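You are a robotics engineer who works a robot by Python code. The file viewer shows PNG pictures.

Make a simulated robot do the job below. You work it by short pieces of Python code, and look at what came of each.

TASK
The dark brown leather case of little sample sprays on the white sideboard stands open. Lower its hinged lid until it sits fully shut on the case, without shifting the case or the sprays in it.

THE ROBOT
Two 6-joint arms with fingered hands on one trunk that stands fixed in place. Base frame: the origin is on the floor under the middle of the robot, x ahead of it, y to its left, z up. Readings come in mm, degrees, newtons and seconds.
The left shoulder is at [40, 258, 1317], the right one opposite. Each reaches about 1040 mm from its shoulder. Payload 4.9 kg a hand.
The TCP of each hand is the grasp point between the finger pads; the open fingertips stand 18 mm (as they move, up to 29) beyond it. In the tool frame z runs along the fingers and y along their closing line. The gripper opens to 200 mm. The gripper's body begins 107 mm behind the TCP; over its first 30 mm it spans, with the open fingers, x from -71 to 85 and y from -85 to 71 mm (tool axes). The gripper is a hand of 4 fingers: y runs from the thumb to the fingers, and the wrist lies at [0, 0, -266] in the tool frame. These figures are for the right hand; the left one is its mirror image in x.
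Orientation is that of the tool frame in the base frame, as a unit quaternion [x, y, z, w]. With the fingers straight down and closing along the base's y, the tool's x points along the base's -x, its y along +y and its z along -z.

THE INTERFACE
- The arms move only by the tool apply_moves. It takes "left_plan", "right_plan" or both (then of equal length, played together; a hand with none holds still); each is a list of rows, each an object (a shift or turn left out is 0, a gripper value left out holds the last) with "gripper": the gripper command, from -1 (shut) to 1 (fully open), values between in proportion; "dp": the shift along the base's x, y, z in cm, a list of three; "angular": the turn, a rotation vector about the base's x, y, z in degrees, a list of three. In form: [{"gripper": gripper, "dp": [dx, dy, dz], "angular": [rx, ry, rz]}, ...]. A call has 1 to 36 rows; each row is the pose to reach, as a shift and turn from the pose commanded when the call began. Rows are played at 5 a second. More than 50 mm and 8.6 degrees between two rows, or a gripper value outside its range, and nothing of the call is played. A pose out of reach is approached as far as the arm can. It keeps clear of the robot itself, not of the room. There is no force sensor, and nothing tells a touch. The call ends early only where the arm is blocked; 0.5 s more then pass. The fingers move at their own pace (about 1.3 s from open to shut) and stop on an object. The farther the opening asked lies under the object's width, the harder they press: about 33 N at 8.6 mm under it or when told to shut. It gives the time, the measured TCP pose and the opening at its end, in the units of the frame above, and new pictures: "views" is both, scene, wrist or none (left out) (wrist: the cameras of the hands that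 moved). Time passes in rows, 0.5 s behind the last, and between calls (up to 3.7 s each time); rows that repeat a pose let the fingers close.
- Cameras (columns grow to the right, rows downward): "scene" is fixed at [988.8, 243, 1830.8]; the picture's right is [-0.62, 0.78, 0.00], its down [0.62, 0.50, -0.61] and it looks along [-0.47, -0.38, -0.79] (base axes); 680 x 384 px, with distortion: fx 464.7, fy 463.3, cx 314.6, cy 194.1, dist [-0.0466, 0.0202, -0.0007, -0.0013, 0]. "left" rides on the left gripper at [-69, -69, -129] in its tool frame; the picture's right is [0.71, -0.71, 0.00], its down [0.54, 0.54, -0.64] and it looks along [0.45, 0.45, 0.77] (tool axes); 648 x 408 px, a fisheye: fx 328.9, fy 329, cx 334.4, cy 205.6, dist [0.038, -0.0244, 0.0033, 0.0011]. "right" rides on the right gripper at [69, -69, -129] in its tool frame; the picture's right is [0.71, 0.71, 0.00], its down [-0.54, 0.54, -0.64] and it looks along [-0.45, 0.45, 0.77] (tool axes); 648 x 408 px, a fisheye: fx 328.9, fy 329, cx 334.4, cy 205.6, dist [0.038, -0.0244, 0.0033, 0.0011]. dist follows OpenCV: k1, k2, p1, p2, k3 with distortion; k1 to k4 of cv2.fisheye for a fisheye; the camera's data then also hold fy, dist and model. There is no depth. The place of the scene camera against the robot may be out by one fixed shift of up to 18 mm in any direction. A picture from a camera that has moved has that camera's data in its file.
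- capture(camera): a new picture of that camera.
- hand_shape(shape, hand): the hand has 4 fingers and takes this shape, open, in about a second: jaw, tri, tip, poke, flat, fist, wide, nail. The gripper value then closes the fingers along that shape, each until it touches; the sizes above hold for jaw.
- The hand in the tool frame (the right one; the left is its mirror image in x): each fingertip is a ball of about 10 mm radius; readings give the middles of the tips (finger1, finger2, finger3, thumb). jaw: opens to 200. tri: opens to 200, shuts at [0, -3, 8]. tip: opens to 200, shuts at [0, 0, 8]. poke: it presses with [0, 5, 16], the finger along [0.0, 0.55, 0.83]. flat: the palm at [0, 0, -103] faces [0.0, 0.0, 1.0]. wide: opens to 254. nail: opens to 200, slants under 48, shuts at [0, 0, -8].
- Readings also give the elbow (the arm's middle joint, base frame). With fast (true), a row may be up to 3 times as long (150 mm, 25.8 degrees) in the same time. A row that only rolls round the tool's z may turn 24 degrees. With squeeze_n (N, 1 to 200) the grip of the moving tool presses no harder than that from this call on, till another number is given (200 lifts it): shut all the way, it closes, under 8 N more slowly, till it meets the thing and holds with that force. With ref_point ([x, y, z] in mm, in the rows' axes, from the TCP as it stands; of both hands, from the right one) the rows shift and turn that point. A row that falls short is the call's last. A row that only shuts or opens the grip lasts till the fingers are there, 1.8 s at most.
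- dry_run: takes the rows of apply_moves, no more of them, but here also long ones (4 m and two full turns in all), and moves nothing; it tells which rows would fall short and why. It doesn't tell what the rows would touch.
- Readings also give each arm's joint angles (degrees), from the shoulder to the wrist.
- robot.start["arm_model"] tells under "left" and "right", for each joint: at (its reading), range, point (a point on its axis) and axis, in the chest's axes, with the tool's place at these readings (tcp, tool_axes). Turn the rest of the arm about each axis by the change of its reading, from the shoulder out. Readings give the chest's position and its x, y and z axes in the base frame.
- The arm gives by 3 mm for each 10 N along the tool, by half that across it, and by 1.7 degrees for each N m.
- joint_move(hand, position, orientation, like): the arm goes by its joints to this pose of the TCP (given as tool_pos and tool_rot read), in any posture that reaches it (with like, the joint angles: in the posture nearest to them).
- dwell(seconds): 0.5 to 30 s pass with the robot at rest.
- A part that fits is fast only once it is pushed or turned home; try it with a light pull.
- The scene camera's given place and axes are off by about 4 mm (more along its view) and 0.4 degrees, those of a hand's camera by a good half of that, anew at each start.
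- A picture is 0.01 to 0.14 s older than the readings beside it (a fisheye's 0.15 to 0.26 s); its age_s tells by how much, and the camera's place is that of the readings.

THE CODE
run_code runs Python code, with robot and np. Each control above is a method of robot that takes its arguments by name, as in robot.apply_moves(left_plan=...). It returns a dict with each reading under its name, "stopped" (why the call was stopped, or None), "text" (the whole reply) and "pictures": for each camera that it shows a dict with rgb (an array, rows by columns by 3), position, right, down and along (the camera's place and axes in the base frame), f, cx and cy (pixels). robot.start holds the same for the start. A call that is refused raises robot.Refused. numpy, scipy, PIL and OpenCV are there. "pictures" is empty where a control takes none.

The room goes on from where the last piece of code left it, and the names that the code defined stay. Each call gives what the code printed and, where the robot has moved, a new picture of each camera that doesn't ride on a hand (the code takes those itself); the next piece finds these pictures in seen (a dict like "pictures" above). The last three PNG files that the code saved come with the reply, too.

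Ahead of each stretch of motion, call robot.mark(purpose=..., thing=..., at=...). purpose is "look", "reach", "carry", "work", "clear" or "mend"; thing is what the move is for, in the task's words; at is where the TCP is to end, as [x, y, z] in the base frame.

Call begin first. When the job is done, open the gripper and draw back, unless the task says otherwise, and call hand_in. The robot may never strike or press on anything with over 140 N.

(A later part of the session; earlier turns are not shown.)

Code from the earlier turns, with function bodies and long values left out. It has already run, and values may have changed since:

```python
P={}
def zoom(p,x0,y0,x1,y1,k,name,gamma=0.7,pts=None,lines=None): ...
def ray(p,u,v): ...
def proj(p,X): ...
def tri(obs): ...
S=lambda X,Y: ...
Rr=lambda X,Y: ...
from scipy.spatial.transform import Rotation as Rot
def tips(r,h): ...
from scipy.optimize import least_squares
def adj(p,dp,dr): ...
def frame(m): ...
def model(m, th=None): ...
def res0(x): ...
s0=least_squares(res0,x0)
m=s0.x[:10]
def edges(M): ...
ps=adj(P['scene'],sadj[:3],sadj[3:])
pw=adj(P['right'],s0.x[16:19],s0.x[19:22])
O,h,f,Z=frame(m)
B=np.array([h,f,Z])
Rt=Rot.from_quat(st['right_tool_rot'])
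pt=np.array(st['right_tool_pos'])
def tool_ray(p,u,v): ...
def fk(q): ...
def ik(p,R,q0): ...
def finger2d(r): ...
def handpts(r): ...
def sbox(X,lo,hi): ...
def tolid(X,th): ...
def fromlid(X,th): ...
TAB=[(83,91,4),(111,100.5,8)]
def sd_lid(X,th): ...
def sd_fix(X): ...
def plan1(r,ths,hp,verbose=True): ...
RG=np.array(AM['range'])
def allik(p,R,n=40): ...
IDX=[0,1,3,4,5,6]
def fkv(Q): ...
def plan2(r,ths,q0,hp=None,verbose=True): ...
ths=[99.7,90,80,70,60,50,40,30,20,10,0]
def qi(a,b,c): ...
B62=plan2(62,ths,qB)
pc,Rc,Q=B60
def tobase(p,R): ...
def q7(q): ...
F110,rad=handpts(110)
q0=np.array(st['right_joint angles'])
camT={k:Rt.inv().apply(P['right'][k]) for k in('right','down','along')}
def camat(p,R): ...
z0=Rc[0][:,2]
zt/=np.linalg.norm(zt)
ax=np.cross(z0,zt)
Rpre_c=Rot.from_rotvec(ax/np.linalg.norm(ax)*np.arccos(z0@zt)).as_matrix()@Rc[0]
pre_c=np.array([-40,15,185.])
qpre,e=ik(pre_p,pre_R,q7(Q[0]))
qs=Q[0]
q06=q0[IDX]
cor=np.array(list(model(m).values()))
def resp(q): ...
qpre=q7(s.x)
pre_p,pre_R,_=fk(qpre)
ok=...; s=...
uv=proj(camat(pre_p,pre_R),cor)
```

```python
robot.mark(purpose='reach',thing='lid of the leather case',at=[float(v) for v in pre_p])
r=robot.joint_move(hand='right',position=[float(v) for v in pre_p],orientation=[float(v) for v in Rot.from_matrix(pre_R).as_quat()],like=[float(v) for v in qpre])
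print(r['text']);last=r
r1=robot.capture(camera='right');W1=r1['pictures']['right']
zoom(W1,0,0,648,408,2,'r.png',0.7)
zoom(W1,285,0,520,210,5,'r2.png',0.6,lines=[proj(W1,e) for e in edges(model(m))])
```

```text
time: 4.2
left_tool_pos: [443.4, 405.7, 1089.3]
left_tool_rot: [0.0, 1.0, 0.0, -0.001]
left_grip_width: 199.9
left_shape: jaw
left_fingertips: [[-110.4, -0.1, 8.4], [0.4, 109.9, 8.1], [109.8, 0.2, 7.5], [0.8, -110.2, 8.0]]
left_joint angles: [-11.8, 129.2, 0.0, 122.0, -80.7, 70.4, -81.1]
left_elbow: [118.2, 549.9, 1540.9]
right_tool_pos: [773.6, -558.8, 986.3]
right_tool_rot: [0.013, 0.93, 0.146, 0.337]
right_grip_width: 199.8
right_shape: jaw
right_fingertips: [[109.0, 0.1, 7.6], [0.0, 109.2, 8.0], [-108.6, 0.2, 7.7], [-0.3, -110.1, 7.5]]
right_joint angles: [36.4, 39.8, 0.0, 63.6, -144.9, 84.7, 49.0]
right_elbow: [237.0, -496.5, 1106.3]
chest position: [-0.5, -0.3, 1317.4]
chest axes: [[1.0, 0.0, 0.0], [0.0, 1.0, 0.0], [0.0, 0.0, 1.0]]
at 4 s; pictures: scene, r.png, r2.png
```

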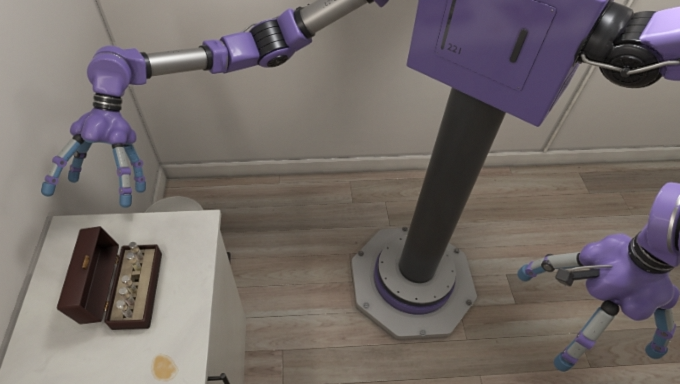

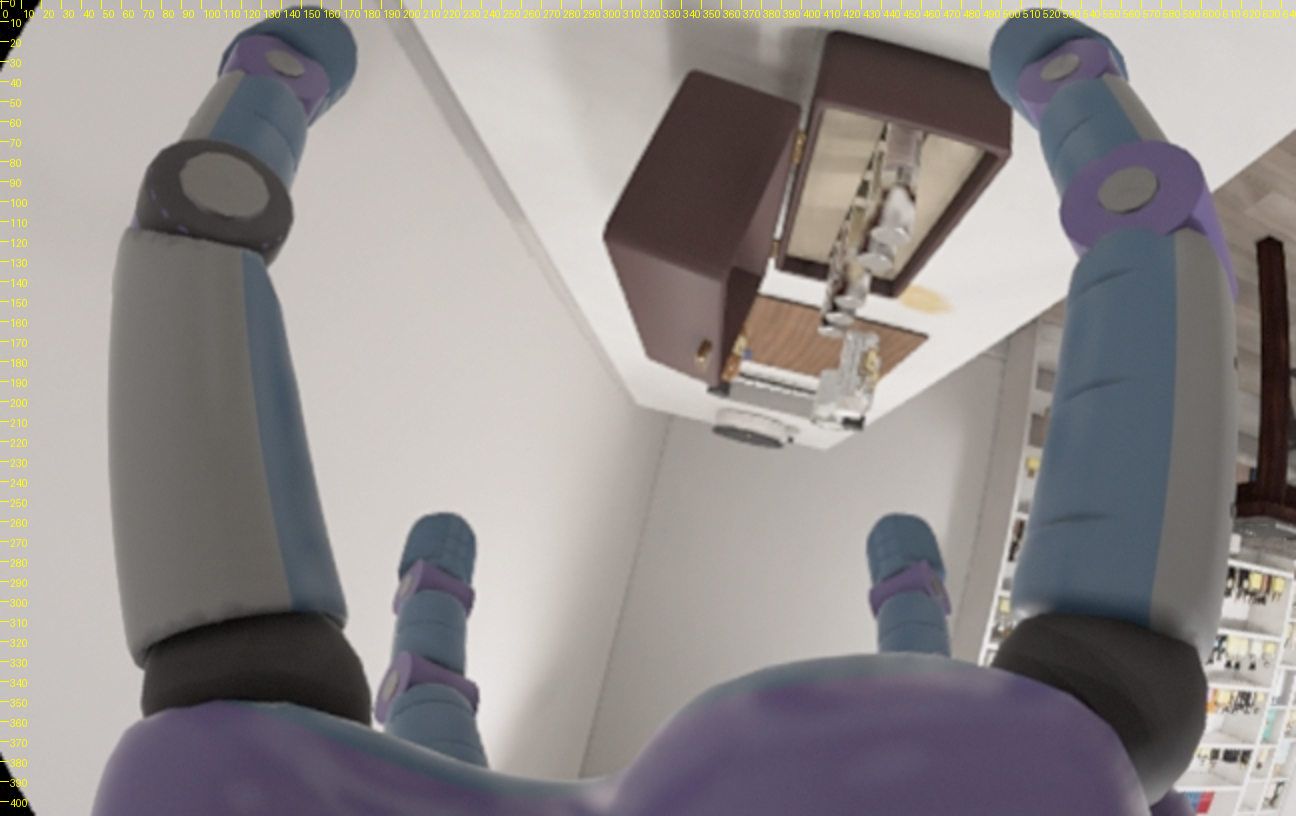

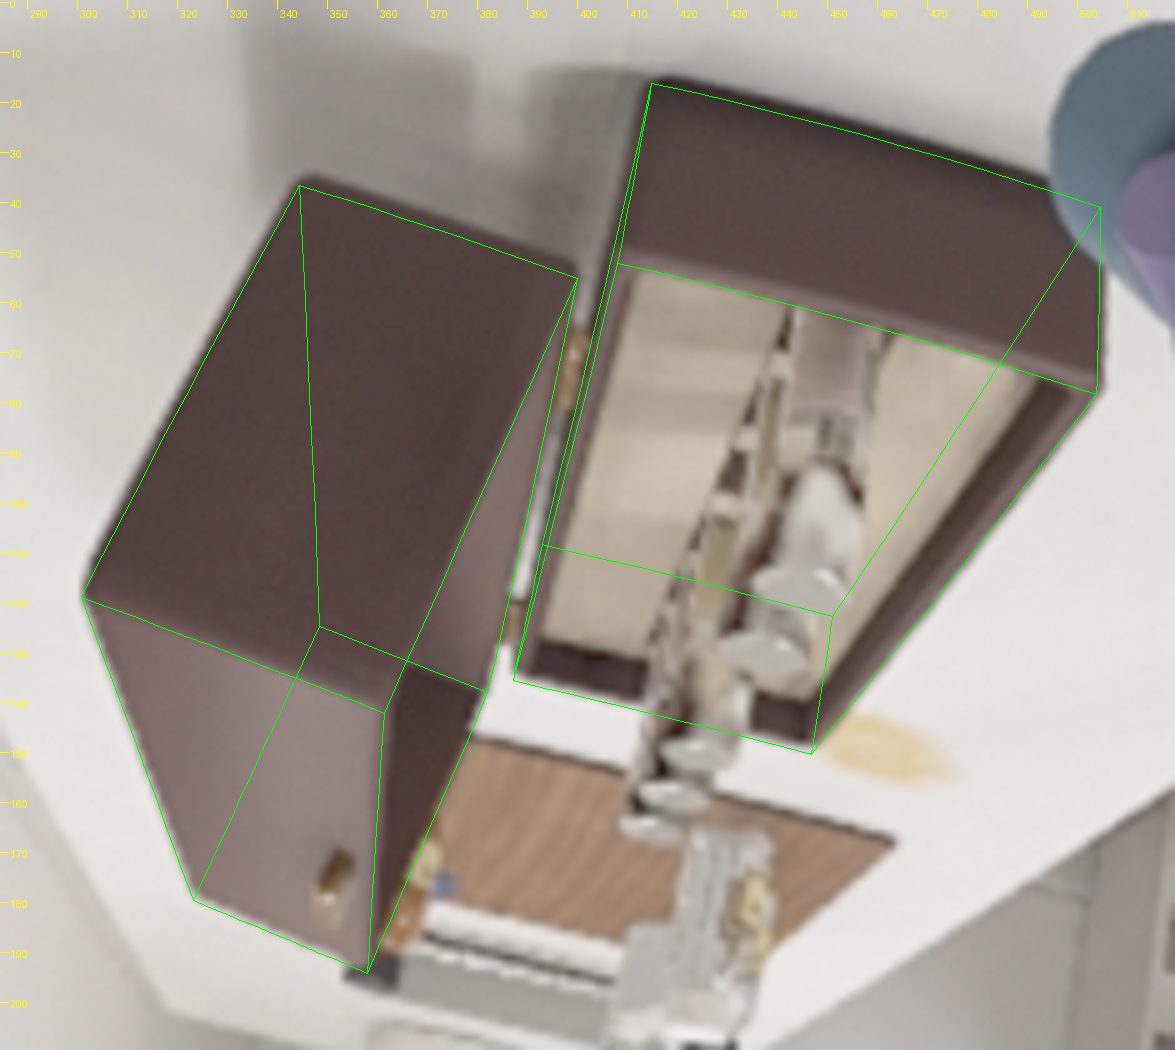

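```python
W=lambda X,Y:(285+X/5-.5,Y/5-.5)
obsW={'lid_top_back_near':W(302,172),'lid_rim_back_near':W(579,267),'lid_top_front_near':W(78,592),'lid_rim_front_near':W(384,708),'lid_top_front_far':W(192,895),'lid_rim_front_far':W(368,972),'lid_rim_back_far':W(488,690),'bot_back_near':W(655,72),'rim_back_near':W(615,250),'rim_front_near':W(1105,390),'rim_front_far':W(812,750),'rim_back_far':W(514,677)}
def res1(x):
    M=model(x[:10]);pw1=adj(W1,x[24:27],x[27:30]);r=list(res0(x[:24]))
    for k,v in obsW.items(): r+=list((proj(pw1,M[k])[0]-v)/.8)
    Rrel=Rot.from_quat(r1['right_tool_rot'])*Rt.inv()
    r+=list((x[24:27]-Rrel.apply(x[16:19]))/1.)+list((x[27:30]-Rrel.apply(x[19:22]))/.12)
    return np.array(r)
s1=least_squares(res1,np.r_[s0.x,np.zeros(6)]);print(s1.x,np.sqrt(np.mean(s1.fun**2)));print(np.sqrt(np.diag(np.linalg.inv(s1.jac.T@s1.jac)))[:10])
m=s1.x[:10];O,h,f,Z=frame(m);B=np.array([h,f,Z]);ps=adj(P['scene'],s1.x[10:13],s1.x[13:16]);pw1=adj(W1,s1.x[24:27],s1.x[27:30]);pw=adj(P['right'],s1.x[16:19],s1.x[19:22])
def boxlines(lo,hi,th):
    import itertools
    V=np.array(list(itertools.product(*zip(lo,hi))),float);L=[]
    for i in range(8):
        for j in range(i):
            if (V[i]!=V[j]).sum()==1:L.append(O+fromlid(np.array([V[i],V[j]]),th)@B)
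    return L
TAB=[(84,91,4),(111,101,8.5)]
zoom(pw1,330,155,375,200,20,'r2.png',0.6,lines=[proj(pw1,e) for e in boxlines(*TAB,m[9])+edges(model(m))])
zoom(pw,275,315,315,355,20,'r.png',0.6,lines=[proj(pw,e) for e in boxlines(*TAB,m[9])+edges(model(m))])
zoom(ps,70,245,100,275,25,'s.png',0.6,lines=[proj(ps,e) for e in boxlines(*TAB,m[9])+edges(model(m))])
```

```text
Traceback (most recent call last):
  File "code14", line 9, in <module>
    s1=least_squares(res1,np.r_[s0.x,np.zeros(6)]);print(s1.x,np.sqrt(np.mean(s1.fun**2)));print(np.sqrt(np.diag(np.linalg.inv(s1.jac.T@s1.jac)))[:10])
  File "code14", line 6, in res1
    Rrel=Rot.from_quat(r1['right_tool_rot'])*Rt.inv()
                       ~~^^^^^^^^^^^^^^^^^^
KeyError: 'right_tool_rot'
at 4 s; pictures: none, as the robot has not moved
```

```python
Rrel=Rot.from_quat(last['right_tool_rot'])*Rt.inv()
def res1(x):
    M=model(x[:10]);pw1=adj(W1,x[24:27],x[27:30]);r=list(res0(x[:24]))
    for k,v in obsW.items(): r+=list((proj(pw1,M[k])[0]-v)/.8)
    r+=list((x[24:27]-Rrel.apply(x[16:19]))/1.)+list((x[27:30]-Rrel.apply(x[19:22]))/.12)
    return np.array(r)
s1=least_squares(res1,np.r_[s0.x,np.zeros(6)]);print(s1.x,np.sqrt(np.mean(s1.fun**2)));print(np.sqrt(np.diag(np.linalg.inv(s1.jac.T@s1.jac)))[:10])
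m=s1.x[:10];O,h,f,Z=frame(m);B=np.array([h,f,Z]);ps=adj(P['scene'],s1.x[10:13],s1.x[13:16]);pw1=adj(W1,s1.x[24:27],s1.x[27:30]);pw=adj(P['right'],s1.x[16:19],s1.x[19:22])
def boxlines(lo,hi,th):
    import itertools
    V=np.array(list(itertools.product(*zip(lo,hi))),float);L=[]
    for i in range(8):
        for j in range(i):
            if (V[i]!=V[j]).sum()==1:L.append(O+fromlid(np.array([V[i],V[j]]),th)@B)
    return L
TAB=[(84,91,4),(111,101,8.5)]
zoom(pw1,330,155,375,200,20,'r2.png',0.6,lines=[proj(pw1,e) for e in boxlines(*TAB,m[9])+edges(model(m))])
zoom(pw,275,315,315,355,20,'r.png',0.6,lines=[proj(pw,e) for e in boxlines(*TAB,m[9])+edges(model(m))])
zoom(ps,70,245,100,275,25,'s.png',0.6,lines=[proj(ps,e) for e in boxlines(*TAB,m[9])+edges(model(m))])
```

```text
[ 816.72 -498.29  843.54   41.34  194.33   86.23   43.41   50.32    4.97   99.64   -7.75   -6.47  -11.97    0.12    0.16   -0.2     0.03   -0.55
   -0.4    -0.09   -0.19   -0.07    2.52   -3.18    0.75    0.42   -0.74    0.02   -0.16   -0.07] 0.4722672659919966
[0.96 1.41 1.78 0.16 0.67 0.46 0.76 0.47 0.33 0.3 ]
at 4 s; pictures: r2.png, r.png, s.png
```

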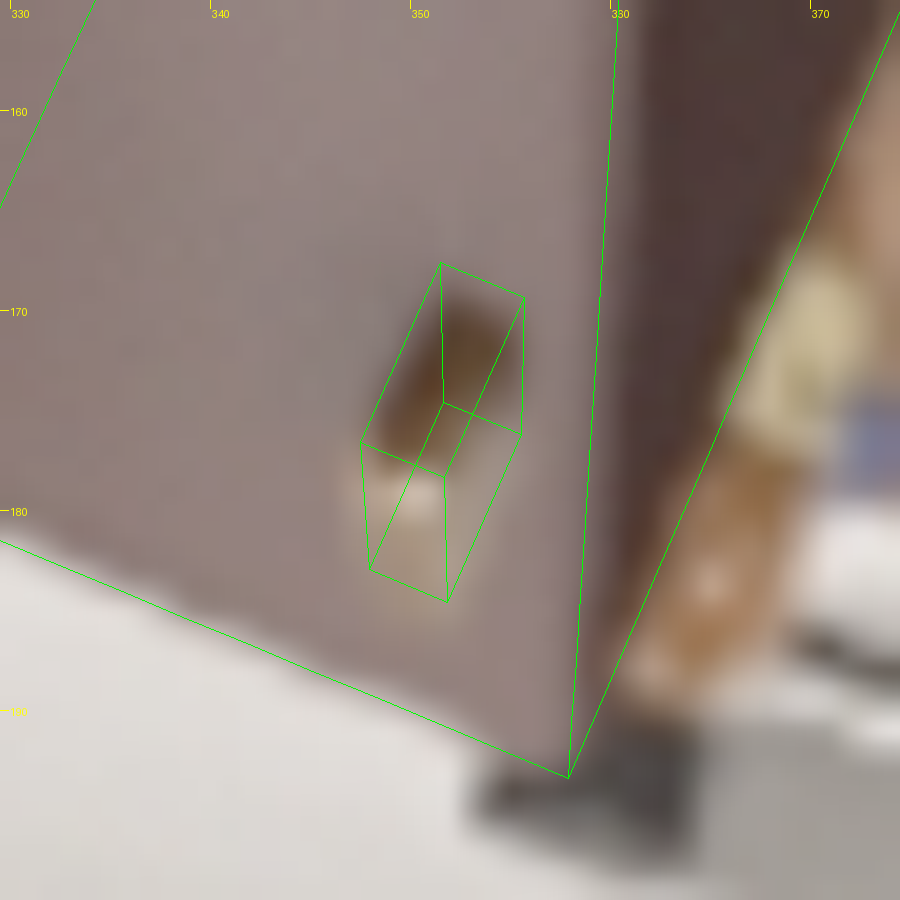

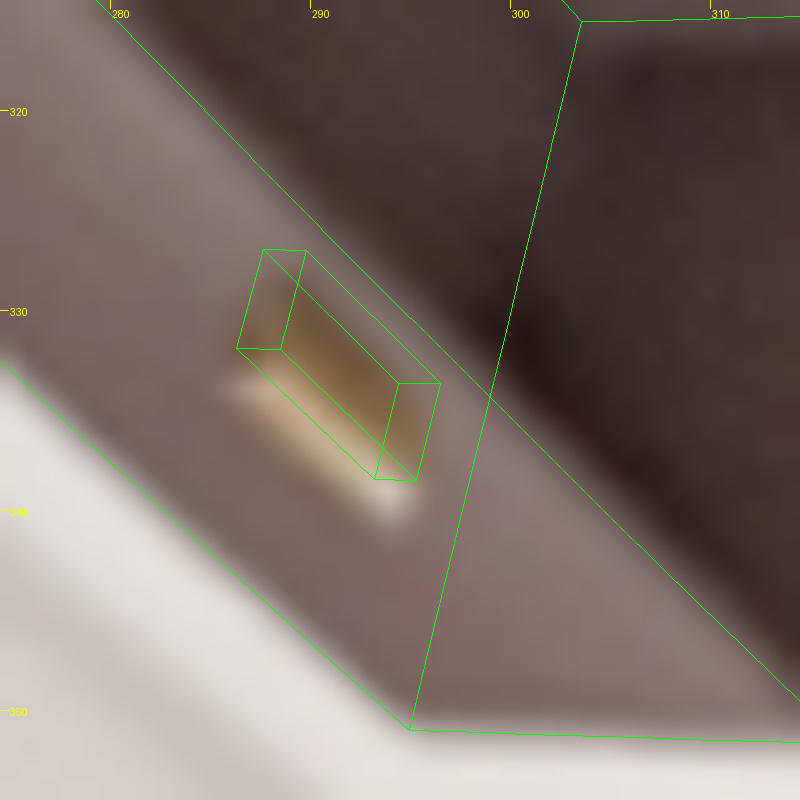

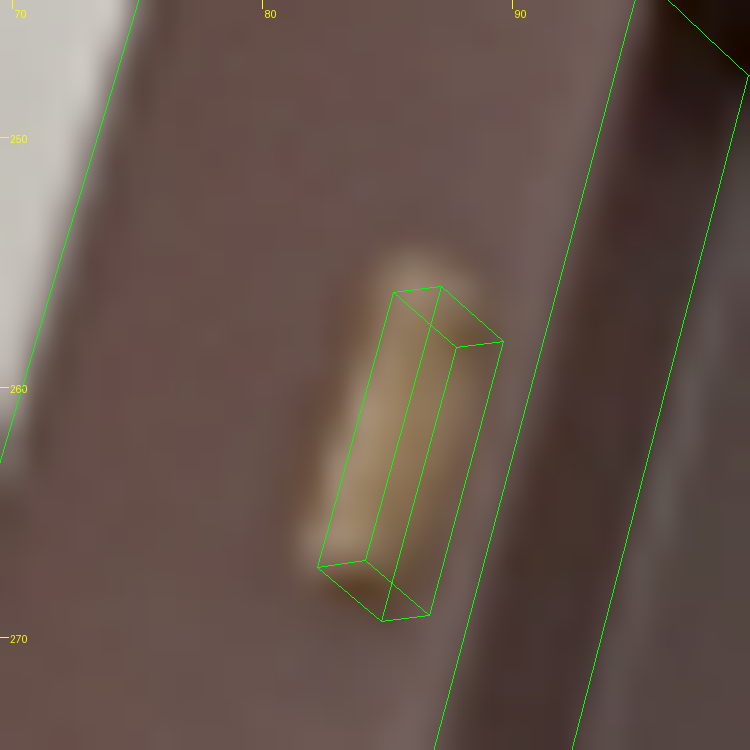

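```python
from scipy.spatial.transform import Slerp
from scipy.interpolate import CubicSpline
TAB=[(83,91,4),(111,103.5,8.5)]
RF=62;GF=2*(RF-10)/100-1
pc,Rc,Q=plan2(RF,ths,B62[2])
cmd_p=np.array(pre_p);cmd_R=np.array(pre_R)
def rows(path,gs=None):
    out=[]
    for i,(p,R) in enumerate(path):
        pb,Rb=tobase(p,R);d={'dp':[float(v) for v in (pb-cmd_p)/10],'angular':[float(v) for v in Rot.from_matrix(Rb@cmd_R.T).as_rotvec(degrees=True)]}
        if gs is not None:d['gripper']=float(gs[i])
        out.append(d)
    return out
pa=B@(cmd_p-O);Ra=B@cmd_R
pe=pc[0]+fromlid([0,0,3.5],m[9]);pm=pe+fromlid([-70,62,0],m[9])
N=13;u=np.linspace(0,1,N+1)[1:];ss=0.35*(3*u**2-2*u**3)+0.65*(1-(1-u)**1.7)
sl=Slerp([0,1],Rot.from_matrix([Ra,Rc[0]]))
path=[((1-s)**2*pa+2*s*(1-s)*pm+s*s*pe,sl(min(1,s*1.3)).as_matrix()) for s in ss]
gs=np.maximum(1-(1-GF)*np.arange(1,N+1)/3,GF)
q=np.array(last['right_joint angles'])
for i,(p,R) in enumerate(path):
    rr=10+50*(1+gs[max(i-1,0)]) if i else 110
    F,rad=handpts(rr);X=F@R.T+p;q,e=ik(*tobase(p,R),q)
    print(i,p.round(),rr,(sd_lid(X,m[9])-rad).min(1).round(1),(sd_fix(X)-rad).min(1).round(),q.round())
print(robot.dry_run(right_plan=rows(path,gs))['text'])
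```

```text
99.7 pu [63. 82. 62.] ca [ 79.  55. -20.] z [ 0.72 -0.23 -0.65] dl [ 8.6 30.1 44.   0.1] df [  9.  74. 136.  95.] q [  59.   22.   26. -146.   64.   49.]
90 pu [65. 79. 62.] ca [ 82.  65. -23.] z [ 0.73 -0.25 -0.64] dl [11.3 34.4 44.2  0.2] df [ 12.  79. 133.  92.] q [  52.   22.   39. -149.   66.   55.]
80 pu [67. 78. 62.] ca [ 86.  76. -23.] z [ 0.73 -0.3  -0.61] dl [11.9 41.2 46.8  0.1] df [ 16.  84. 130.  86.] q [  46.   22.   51. -150.   65.   62.]
70 pu [68. 79. 62.] ca [ 91.  86. -22.] z [ 0.74 -0.36 -0.57] dl [10.5 47.8 50.5  0.5] df [ 18.  87. 127.  76.] q [  39.   22.   60. -153.   61.   68.]
60 pu [70. 76. 63.] ca [ 94.  89. -21.] z [ 0.74 -0.43 -0.52] dl [ 9.  50.8 50.9  0.7] df [ 13.  83. 120.  66.] q [  33.   21.   68. -155.   55.   71.]
50 pu [71. 73. 62.] ca [ 96.  91. -20.] z [ 0.75 -0.48 -0.45] dl [ 8.1 52.1 50.6  0.6] df [ 11.  78. 112.  55.] q [  28.   19.   74. -156.   48.   72.]
40 pu [73. 69. 62.] ca [ 97.  93. -19.] z [ 0.76 -0.52 -0.38] dl [ 7.3 52.7 49.6  0.4] df [ 15.  75. 104.  44.] q [  24.   18.   77. -156.   41.   70.]
30 pu [75. 60. 62.] ca [ 98.  90. -17.] z [ 0.77 -0.55 -0.34] dl [ 5.6 47.8 46.1  0.2] df [12. 69. 92. 33.] q [  21.   16.   77. -155.   35.   66.]
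20 pu [77. 60. 62.] ca [ 98.  98. -14.] z [ 0.77 -0.56 -0.31] dl [ 4.4 52.  48.2  0.2] df [ 8. 75. 85. 25.] q [  19.   15.   78. -155.   31.   63.]
10 pu [80. 60. 62.] ca [ 97. 105. -12.] z [ 0.77 -0.57 -0.29] dl [ 4.2 55.5 49.3  0.2] df [ 4. 73. 78. 17.] q [  17.   13.   78. -156.   28.   59.]
0 pu [83. 58. 62.] ca [ 96. 107.  -9.] z [ 0.77 -0.58 -0.27] dl [ 2.1 55.5 48.4  0.1] df [ 5. 65. 71.  7.] q [  16.   12.   77. -156.   23.   53.]
cost 130.95267536339068
0 [-56. -21. 146.] 110 [106.3 101.  118.5 112.7] [104. 118. 199. 140.] [  39.   38.    0.   61. -147.   84.   49.]
1 [-38. -25. 148.] 94.0 [ 77.2  88.9 109.7  86.9] [ 88. 117. 190. 145.] [  42.   36.   -0.   58. -148.   84.   49.]
2 [-20. -29. 148.] 78.0 [48.6 77.2 99.3 62.1] [ 72. 114. 179. 148.] [  44.   34.   -0.   55. -149.   82.   50.]
3 [ -2. -32. 146.] 62.0 [22.4 65.8 87.1 40.8] [ 66. 111. 166. 137.] [  47.   32.   -0.   51. -149.   81.   50.]
4 [ 15. -35. 143.] 62.0 [10.9 59.7 84.7 29.1] [ 57. 110. 166. 132.] [  49.   30.   -0.   48. -149.   79.   50.]
5 [ 31. -36. 139.] 62.0 [ 8.1 51.5 80.7 21. ] [ 49. 108. 164. 127.] [  51.   29.   -0.   45. -149.   76.   51.]
6 [ 46. -37. 133.] 62.0 [ 7.  46.  75.3 15.5] [ 41. 104. 161. 123.] [  52.   27.   -0.   41. -148.   74.   51.]
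7 [ 59. -37. 127.] 62.0 [ 6.4 40.8 69.1  9.8] [ 34.  99. 157. 117.] [  54.   26.    0.   38. -147.   71.   51.]
8 [ 71. -37. 120.] 62.0 [ 5.7 35.2 62.4  5.7] [ 27.  92. 152. 111.] [  56.   25.    0.   34. -147.   69.   50.]
9 [ 80. -36. 113.] 62.0 [ 5.3 31.9 55.8  3.7] [ 21.  86. 147. 106.] [  58.   24.    0.   30. -147.   67.   49.]
10 [ 88. -35. 107.] 62.0 [ 5.1 31.1 50.1  3.6] [ 16.  80. 143. 102.] [  59.   23.   -0.   26. -146.   65.   49.]
11 [ 93. -35. 103.] 62.0 [ 5.  28.9 45.9  3.7] [ 12.  76. 140.  99.] [  61.   22.   -0.   24. -146.   64.   48.]
12 [ 95. -34. 102.] 62.0 [ 5.  27.6 44.2  3.7] [ 10.  75. 139.  97.] [  61.   22.   -0.   22. -146.   63.   47.]
every row is in reach
right fingertips at the last pose, as now bent (base frame): [[837.0, -427.0, 871.0], [916.0, -360.0, 986.0], [995.0, -491.0, 1008.0], [916.0, -559.0, 893.0]]
at 4 s; pictures: scene
```

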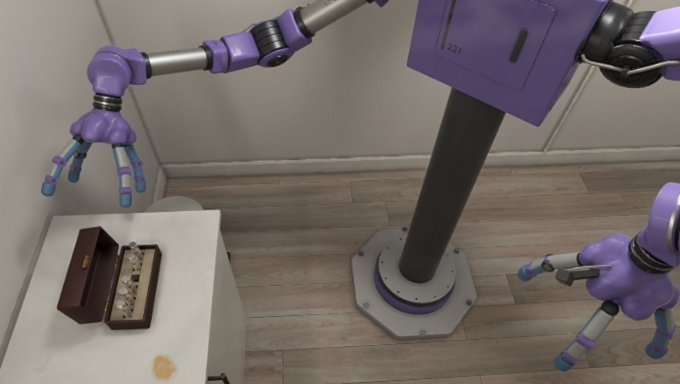

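```python
pm=pe+fromlid([-70,62,-4],m[9])
path=[((1-s)**2*pa+2*s*(1-s)*pm+s*s*pe,sl(min(1,s*1.3)).as_matrix()) for s in ss]
def go(path,gs=None,purpose='work',**kw):
    global cmd_p,cmd_R,last
    robot.mark(purpose=purpose,thing='lid of the leather case',at=[float(v) for v in tobase(*path[-1])[0]])
    r=robot.apply_moves(right_plan=rows(path,gs),**kw);last=r
    cmd_p,cmd_R=tobase(*path[-1])
    print('stopped',r['stopped'],'t',r['time'],'err',np.array(r['right_tool_pos'])-cmd_p,(Rot.from_quat(r['right_tool_rot'])*Rot.from_matrix(cmd_R).inv()).as_rotvec(degrees=True))
    print(r['right_grip_width'],r['right_fingertips'],r['right_joint angles'])
    print('tips in case frame',(tips(r,'right')-O)@B.T)
    return r
r=go(path,gs,'reach')
print(tolid((tips(r,'right')-O)@B.T,m[9]))
W2=robot.capture(camera='right')['pictures']['right'];S2=robot.capture(camera='scene')['pictures']['scene']
zoom(W2,0,0,648,408,2,'r.png',0.7,pts=proj(W2,tips(r,'right')),lines=[proj(W2,e) for e in edges(model(m))])
S2a=adj(S2,s1.x[10:13],s1.x[13:16])
zoom(S2a,20,170,190,340,6,'s.png',0.7,pts=proj(S2a,tips(r,'right')),lines=[proj(S2a,e) for e in edges(model(m))])
```

```text
stopped None t 7.1 err [-0.5   0.29 -0.29] [-0.13  0.13  0.05]
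103.6 [[62.5, -0.2, 7.6], [-0.3, 61.9, 8.4], [-61.2, 0.1, 7.8], [0.2, -62.4, 8.5]] [61.6, 22.1, 0.0, 22.0, -145.9, 63.1, 47.3]
tips in case frame [[ 78.03   7.86  56.99]
 [137.69   6.3  122.1 ]
 [121.63 -78.05 134.59]
 [ 63.3  -78.08  69.21]]
[[ 78.03  54.87 -17.29]
 [137.69 119.32 -26.65]
 [121.63 145.75  54.42]
 [ 63.3   81.31  65.39]]
at 7 s; pictures: scene, r.png, s.png
```

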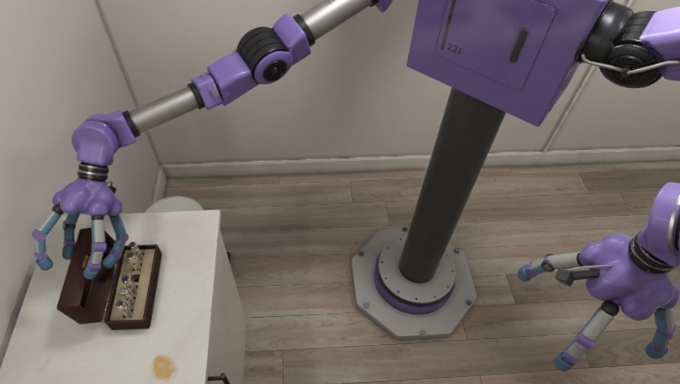

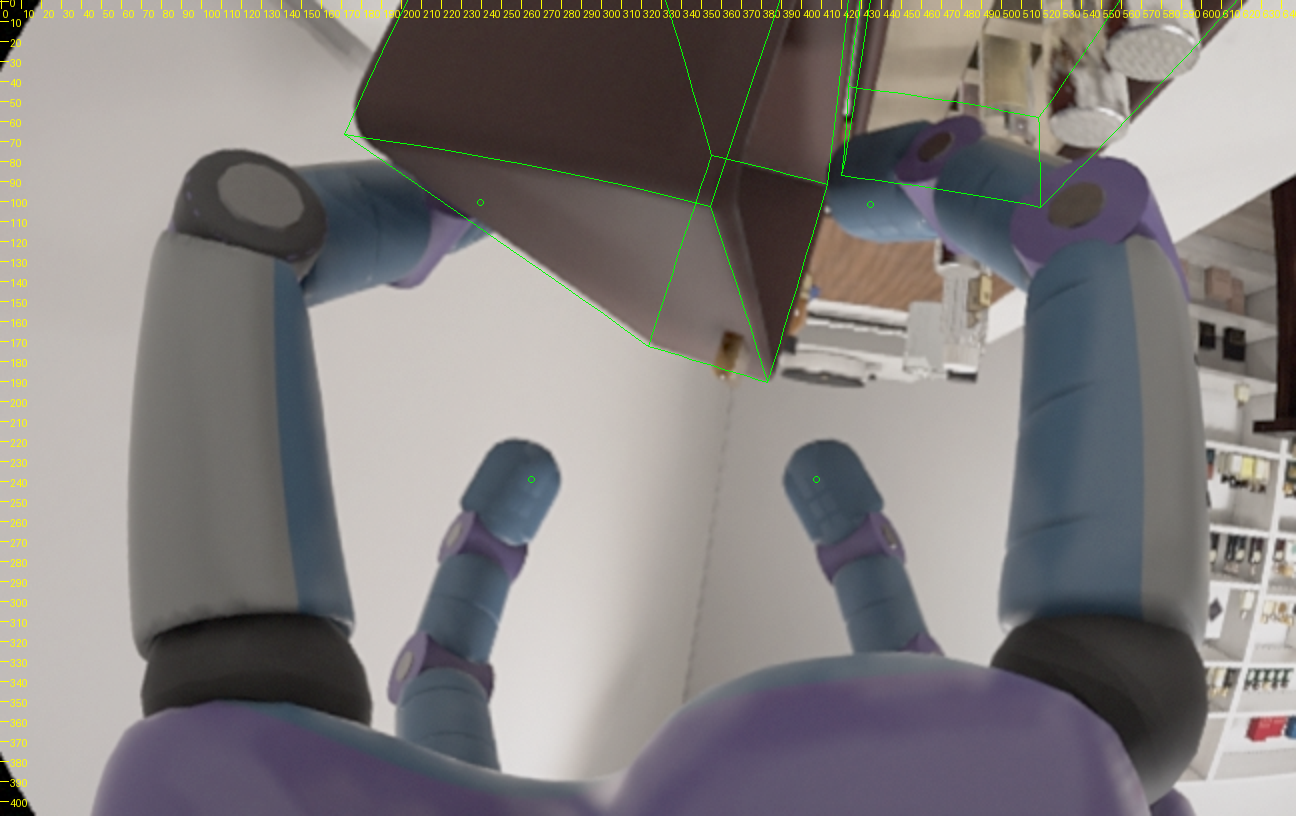

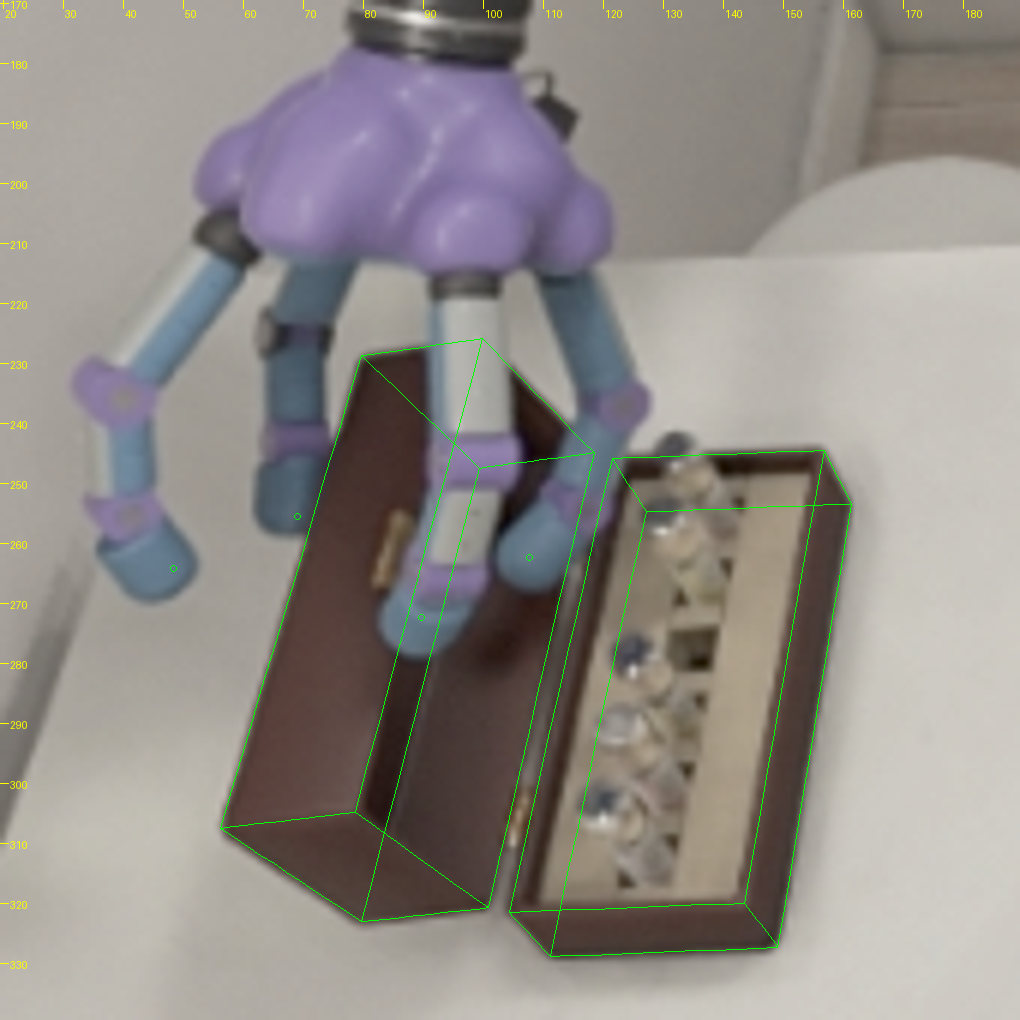

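```python
def spl(ths,pc,Rc):
    x=-np.array(ths,float);R0=Rot.from_matrix(Rc[len(ths)//2]);rv=(Rot.from_matrix(Rc)*R0.inv()).as_rotvec()
    a=CubicSpline(x,pc);b=CubicSpline(x,rv)
    return lambda t:(a(-t),(Rot.from_rotvec(b(-t))*R0).as_matrix())
pose=spl(ths,pc,Rc)
N=20;u=np.arange(1,N+1)/N;sm=.5*u+.5*(3*u**2-2*u**3)
tt=101.5+(40-101.5)*sm
path=[pose(t) for t in tt]
F,rad=handpts(RF)
for t,(p,R) in zip(tt,path):
    X=F@R.T+p;print(round(t,1),(sd_lid(X,t)-rad).min(1).round(1),(sd_fix(X)-rad).min().round())
d=robot.dry_run(right_plan=rows(path))['text'];print(d)
def look(th,n):
    Wn=robot.capture(camera='right')['pictures']['right'];Sn=adj(robot.capture(camera='scene')['pictures']['scene'],s1.x[10:13],s1.x[13:16])
    zoom(Wn,0,0,648,408,2,'r.png',0.7,pts=proj(Wn,tips(last,'right')),lines=[proj(Wn,e) for e in edges(model(m,th))])
    zoom(Sn,60,190,220,345,7,'s.png',0.7,pts=proj(Sn,tips(last,'right')),lines=[proj(Sn,e) for e in edges(model(m,th))])
    return Wn,Sn
if 'every row is in reach' in d:
    r=go(path,None,'work');W3,S3=look(40,3)
```

```text
99.7 [ 8.6 30.1 44.   0.1] 9.0
97.6 [ 9.4 30.8 43.9  0.2] 9.0
95.0 [10.2 31.9 43.8  0.2] 10.0
92.2 [10.9 33.2 44.   0.2] 12.0
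89.0 [11.5 35.  44.3  0.2] 13.0
85.6 [11.9 37.1 45.   0.2] 14.0
82.1 [12.  39.6 46.   0.1] 16.0
78.4 [11.8 42.4 47.4  0.1] 17.0
74.6 [11.3 45.  49.   0.2] 18.0
70.8 [10.7 47.4 50.3  0.4] 18.0
66.9 [10.  49.2 50.9  0.6] 17.0
63.1 [ 9.4 50.3 51.   0.7] 15.0
59.4 [ 9.  50.9 50.9  0.7] 13.0
55.9 [ 8.6 51.4 50.8  0.7] 11.0
52.5 [ 8.3 51.7 50.7  0.7] 10.0
49.3 [ 8.1 52.2 50.6  0.6] 11.0
46.5 [ 8.  52.7 50.6  0.5] 12.0
43.9 [ 7.8 53.  50.4  0.4] 13.0
41.8 [ 7.6 53.  50.1  0.3] 14.0
40.0 [ 7.3 52.7 49.6  0.4] 15.0
every row is in reach
right fingertips at the last pose, as now bent (base frame): [[835.0, -372.0, 889.0], [856.0, -318.0, 955.0], [884.0, -387.0, 1002.0], [863.0, -440.0, 936.0]]
stopped None t 11.6 err [0.24 0.98 0.19] [-0.25 -0.03  0.17]
103.2 [[62.5, -0.2, 7.6], [-0.3, 61.9, 8.4], [-61.2, 0.1, 7.8], [-0.1, -62.2, 9.7]] [23.9, 17.7, 0.0, 76.5, -156.1, 40.8, 69.7]
tips in case frame [[ 97.24  83.54  45.01]
 [149.33 109.83 111.31]
 [124.62  40.89 157.84]
 [ 74.85  12.45  92.03]]
at 12 s; pictures: scene, r.png, s.png
```

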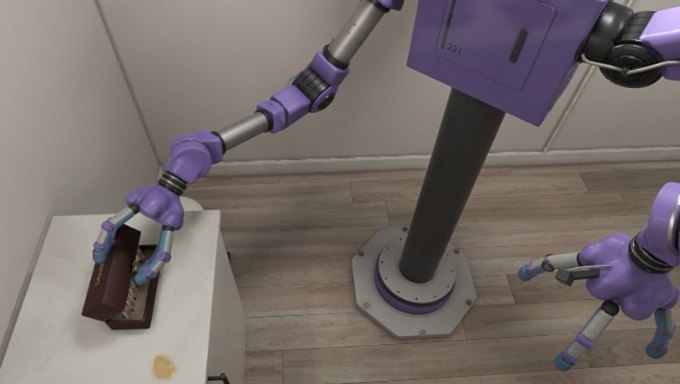

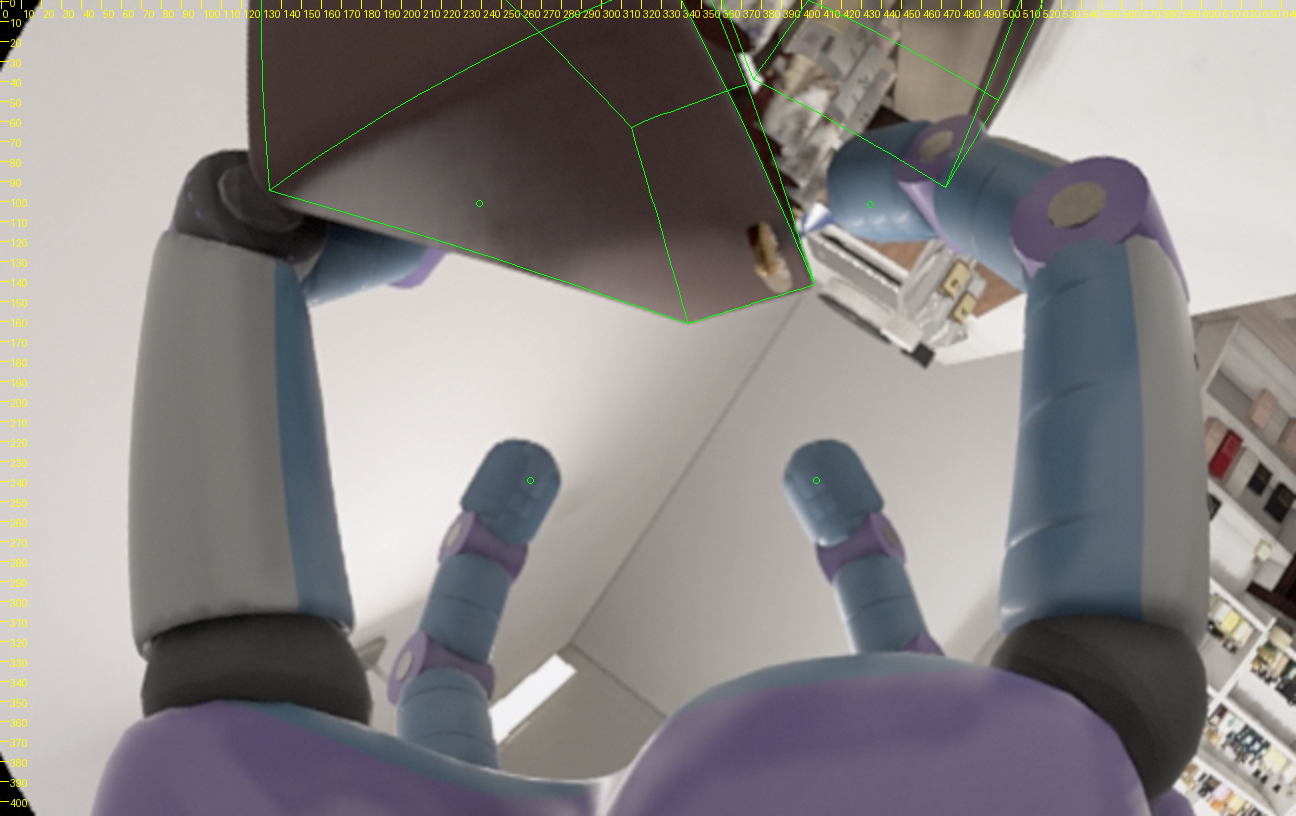

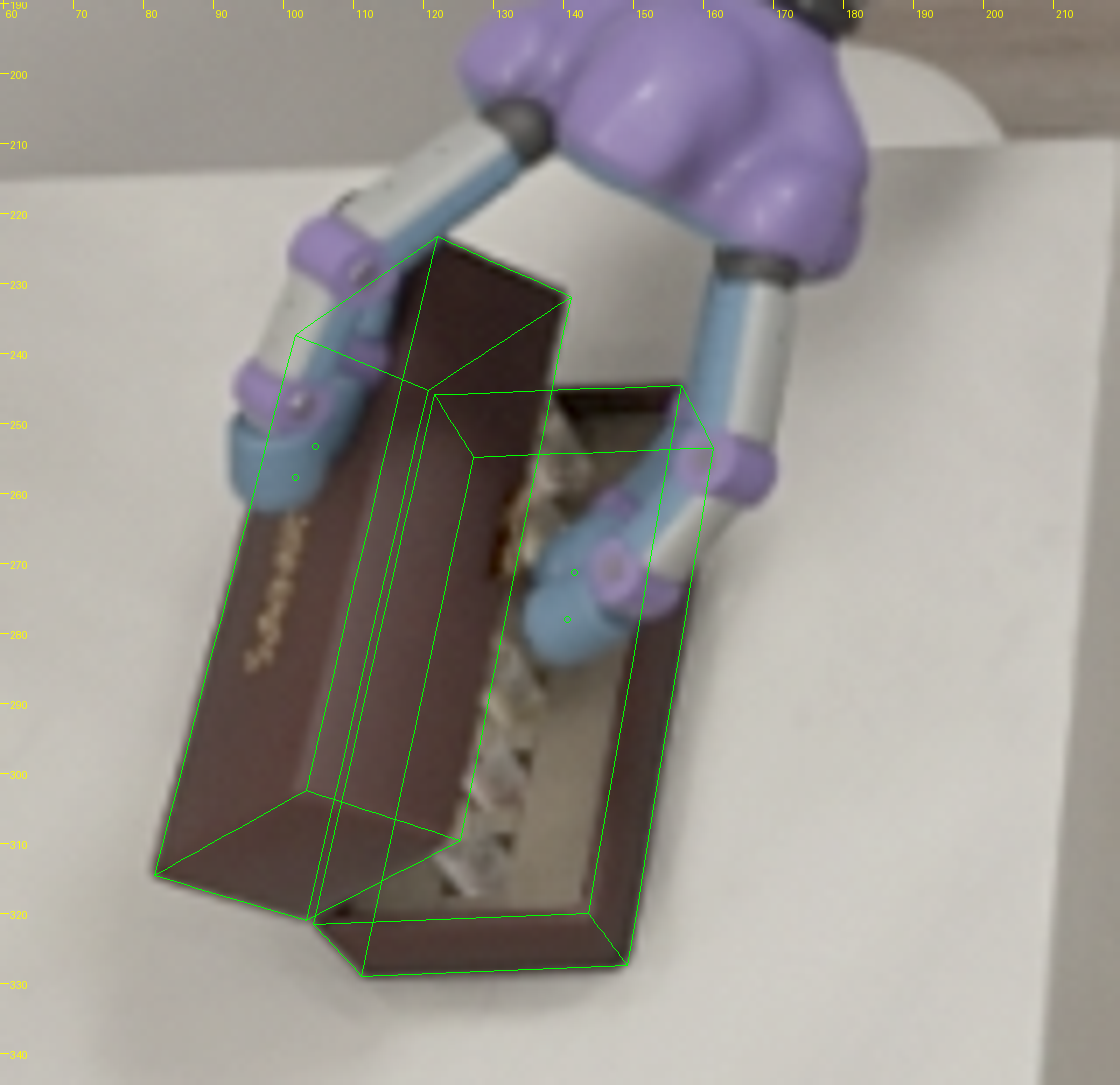

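```python
p40,R40=pose(40.);q40,_=ik(*tobase(p40,R40),np.array(last['right_joint angles']));q40=q40[IDX]
ths3=[40,34,28,22,16,10,5,0,-3.]
def Rl(t):
    t=np.radians(t);return np.array([[1,0,0],[0,np.cos(t),np.sin(t)],[0,-np.sin(t),np.cos(t)]])
def plan3():
    F,rad=handpts(RF);TH=np.array(ths3);n=len(TH);RL=np.array([Rl(t) for t in TH]);dt=-np.diff(TH)[:,None]/10
    lo=RG[IDX,0]+6;hi=RG[IDX,1]-6;e=np.clip((30-TH)/18,0,1)
    def geo(x):
        Qx=np.vstack([q40,x.reshape(n-1,6)]);p,R=fkv(Qx);pc=(p-O)@B.T;Rc=B@R
        X=np.einsum('nij,fkj->nfki',Rc,F)+pc[:,None,None];Y=tolid(X,TH[:,None,None]);RR=RL@Rc
        om=Rot.from_matrix(RR[1:]@RR[:-1].transpose(0,2,1)).as_rotvec()
        slip=np.diff(Y[:,3,0],axis=0)+np.cross(om,[0,0,-11.5])
        return Qx,pc,Rc,X,Y,slip
    def res(x):
        Qx,pc,Rc,X,Y,slip=geo(x);pu=Y[:,3,0];ca=Y[:,0,0]
        dl=sd_lid(X,TH[:,None,None])-rad;df=sd_fix(X)-rad;tb=X[...,2]+m[6]-rad
        need=np.full(dl.shape,10.);need[:,3]=np.minimum(np.arange(len(rad))*.5,6);need[:,0]=5
        nf=np.full(dl.shape,10.);nf[:,0]=(10-6*e)[:,None];nf[:,3]=0
        rv=Rot.from_matrix(Rc[1:]@Rc[:-1].transpose(0,2,1)).as_rotvec()*100/dt
        return np.concatenate([6*(pu[:,2]-62.2),6*slip[:,0],6*(slip[:,1]-.7*dt[:,0]),.15*(ca[:,0]-100),.4*(ca[:,2]+17-5*e),.4*(ca[:,1]-93-14*e),
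            np.minimum(dl-need,0).ravel()*3,np.minimum(df-nf,0).ravel()*3,np.minimum(tb-10,0).ravel()*2,rv.ravel()*.1,np.diff(rv,axis=0).ravel()*.6,np.minimum(Qx[:,4]-22,0)])
    x0=np.array([[np.interp(-t,-np.array(ths),Q[:,j]) for j in range(6)] for t in TH[1:]]).ravel()
    s=least_squares(res,x0,bounds=(np.tile(lo,n-1),np.tile(hi,n-1)),max_nfev=200);Qx,pc,Rc,X,Y,slip=geo(s.x)
    for i,th in enumerate(TH):
        print(th,'pu',Y[i,3,0].round(1),'ca',Y[i,0,0].round(),'z',Rc[i][:,2],'dl',(sd_lid(X[i],th)-rad).min(1).round(1),'df',(sd_fix(X[i])-rad).min(1).round(),'tb',(X[i,...,2]+m[6]-rad).min().round(),'q',Qx[i].round(),'slip',slip[i-1][:2].round(1) if i else '')
        cam=pc[i]+Rc[i]@camT['position'];print('     cam',cam.round(),'palm',(pc[i]+Rc[i]@[0,0,-125]).round())
    return pc,Rc,Qx
pc3,Rc3,Q3=plan3()
```

```text
40.0 pu [72.7 69.3 62.2] ca [ 97.  93. -19.] z [ 0.76 -0.52 -0.38] dl [ 7.3 52.7 49.6  0.4] df [ 15.  75. 104.  44.] tb 68.0 q [  24.   18.   77. -156.   41.   70.] slip 
     cam [-53. 104.  81.] palm [  9. 131. 152.]
34.0 pu [72.7 69.2 62.2] ca [ 97.  95. -18.] z [ 0.76 -0.55 -0.34] dl [ 6.9 53.9 50.2  0.4] df [ 20.  75. 100.  39.] tb 60.0 q [  21.   17.   78. -157.   36.   69.] slip [0.  0.2]
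     cam [-53. 113.  72.] palm [  9. 145. 141.]
28.0 pu [72.8 69.  62.2] ca [ 97.  97. -17.] z [ 0.76 -0.57 -0.3 ] dl [ 6.8 55.2 50.8  0.4] df [15. 76. 95. 33.] tb 51.0 q [  19.   15.   79. -158.   32.   68.] slip [0.  0.2]
     cam [-53. 120.  63.] palm [  9. 157. 130.]
22.0 pu [72.9 68.8 62.2] ca [ 96. 100. -16.] z [ 0.76 -0.59 -0.27] dl [ 7.1 56.8 51.5  0.4] df [11. 79. 90. 29.] tb 42.0 q [  17.   14.   80. -158.   28.   66.] slip [0.  0.3]
     cam [-54. 127.  55.] palm [  9. 168. 118.]
16.0 pu [73.1 68.4 62.2] ca [ 96. 104. -15.] z [ 0.76 -0.6  -0.25] dl [ 7.1 58.5 52.1  0.4] df [ 8. 79. 86. 24.] tb 34.0 q [  16.   13.   80. -158.   25.   64.] slip [0.  0.3]
     cam [-54. 133.  47.] palm [  9. 177. 108.]
10.0 pu [73.3 67.9 62.2] ca [ 94. 109. -12.] z [ 0.76 -0.6  -0.24] dl [ 5.8 60.3 52.8  0.4] df [ 8. 76. 83. 19.] tb 25.0 q [  15.   12.   80. -158.   23.   62.] slip [0.  0.3]
     cam [-55. 138.  40.] palm [  9. 185.  98.]
5.0 pu [73.5 67.4 62.2] ca [ 93. 113. -10.] z [ 0.76 -0.6  -0.24] dl [ 5.5 61.9 53.6  0.4] df [11. 75. 81. 14.] tb 19.0 q [  14.   12.   80. -158.   22.   60.] slip [0.  0.2]
     cam [-56. 142.  36.] palm [  8. 191.  91.]
0.0 pu [73.7 66.7 62.2] ca [ 92. 118.  -7.] z [ 0.76 -0.6  -0.25] dl [ 6.5 63.4 54.6  0.4] df [13. 75. 79. 10.] tb 13.0 q [  14.   12.   80. -158.   22.   59.] slip [0.  0.2]
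     cam [-57. 146.  32.] palm [  8. 196.  86.]
-3.0 pu [73.9 66.2 62.3] ca [ 91. 121.  -4.] z [ 0.76 -0.59 -0.26] dl [ 7.9 64.3 55.6  0.5] df [ 9. 71. 78.  9.] tb 9.0 q [  13.   12.   80. -158.   22.   58.] slip [0.  0.1]
     cam [-57. 148.  30.] palm [  8. 198.  83.]
at 12 s; pictures: none, as the robot has not moved
```

```python
Rn=Rot.from_quat(last['right_tool_rot']);pn=np.array(last['right_tool_pos'])
for nm,uv in [('f1 DIP',(935,145)),('f1 PIP',(1076,205))]:
    o,d=ray(W3,uv[0]/2-.25,uv[1]/2-.25);o=Rn.inv().apply(o-pn);d=Rn.inv().apply(d);J=o+d*(-12-o[1])/d[1];print(nm,J)
print(finger2d(RF))
pose3=spl(ths3,pc3,Rc3)
N=15;u=np.arange(1,N+1)/N;sm=.5*(1-(1-u)**1.5)+.5*(3*u**2-2*u**3)
tt=40+(0.6-40)*sm;print(tt)
path=[pose3(t) for t in tt];pE,RE=path[-1]
path+=[(pE+[0,0,-1.3],RE),(pE+[0,0,-2.6],RE)]
d=robot.dry_run(right_plan=rows(path))['text'];print(d)
if 'every row is in reach' in d and abs(J[0]-finger2d(RF)[1,0])<7:
    r=go(path,None,'work');W4,S4=look(0,4)
```

```text
f1 DIP [ 80.33 -12.   -13.1 ]
f1 PIP [ 88.09 -12.   -53.33]
[[  57.   -114.  ]
 [  85.47  -55.56]
 [  80.94  -15.52]
 [  62.      8.  ]]
[37.81 35.24 32.35 29.22 25.92 22.52 19.11 15.75 12.52  9.5   6.77  4.41  2.52  1.19  0.6 ]
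every row is in reach
right fingertips at the last pose, as now bent (base frame): [[808.0, -349.0, 835.0], [817.0, -278.0, 885.0], [837.0, -329.0, 954.0], [829.0, -400.0, 904.0]]
stopped None t 15.4 err [-0.78 -0.72  1.99] [-0.14  0.02 -0.03]
105.1 [[62.5, -0.2, 7.6], [-0.3, 61.9, 8.4], [-61.2, 0.1, 7.8], [0.1, -62.0, 7.4]] [13.8, 11.7, 0.0, 79.7, -157.3, 21.7, 58.3]
tips in case frame [[ 90.12 117.56  -6.71]
 [144.81 165.1   43.79]
 [126.09 114.31 111.6 ]
 [ 72.13  66.5   62.44]]
at 15 s; pictures: scene, r.png, s.png
```

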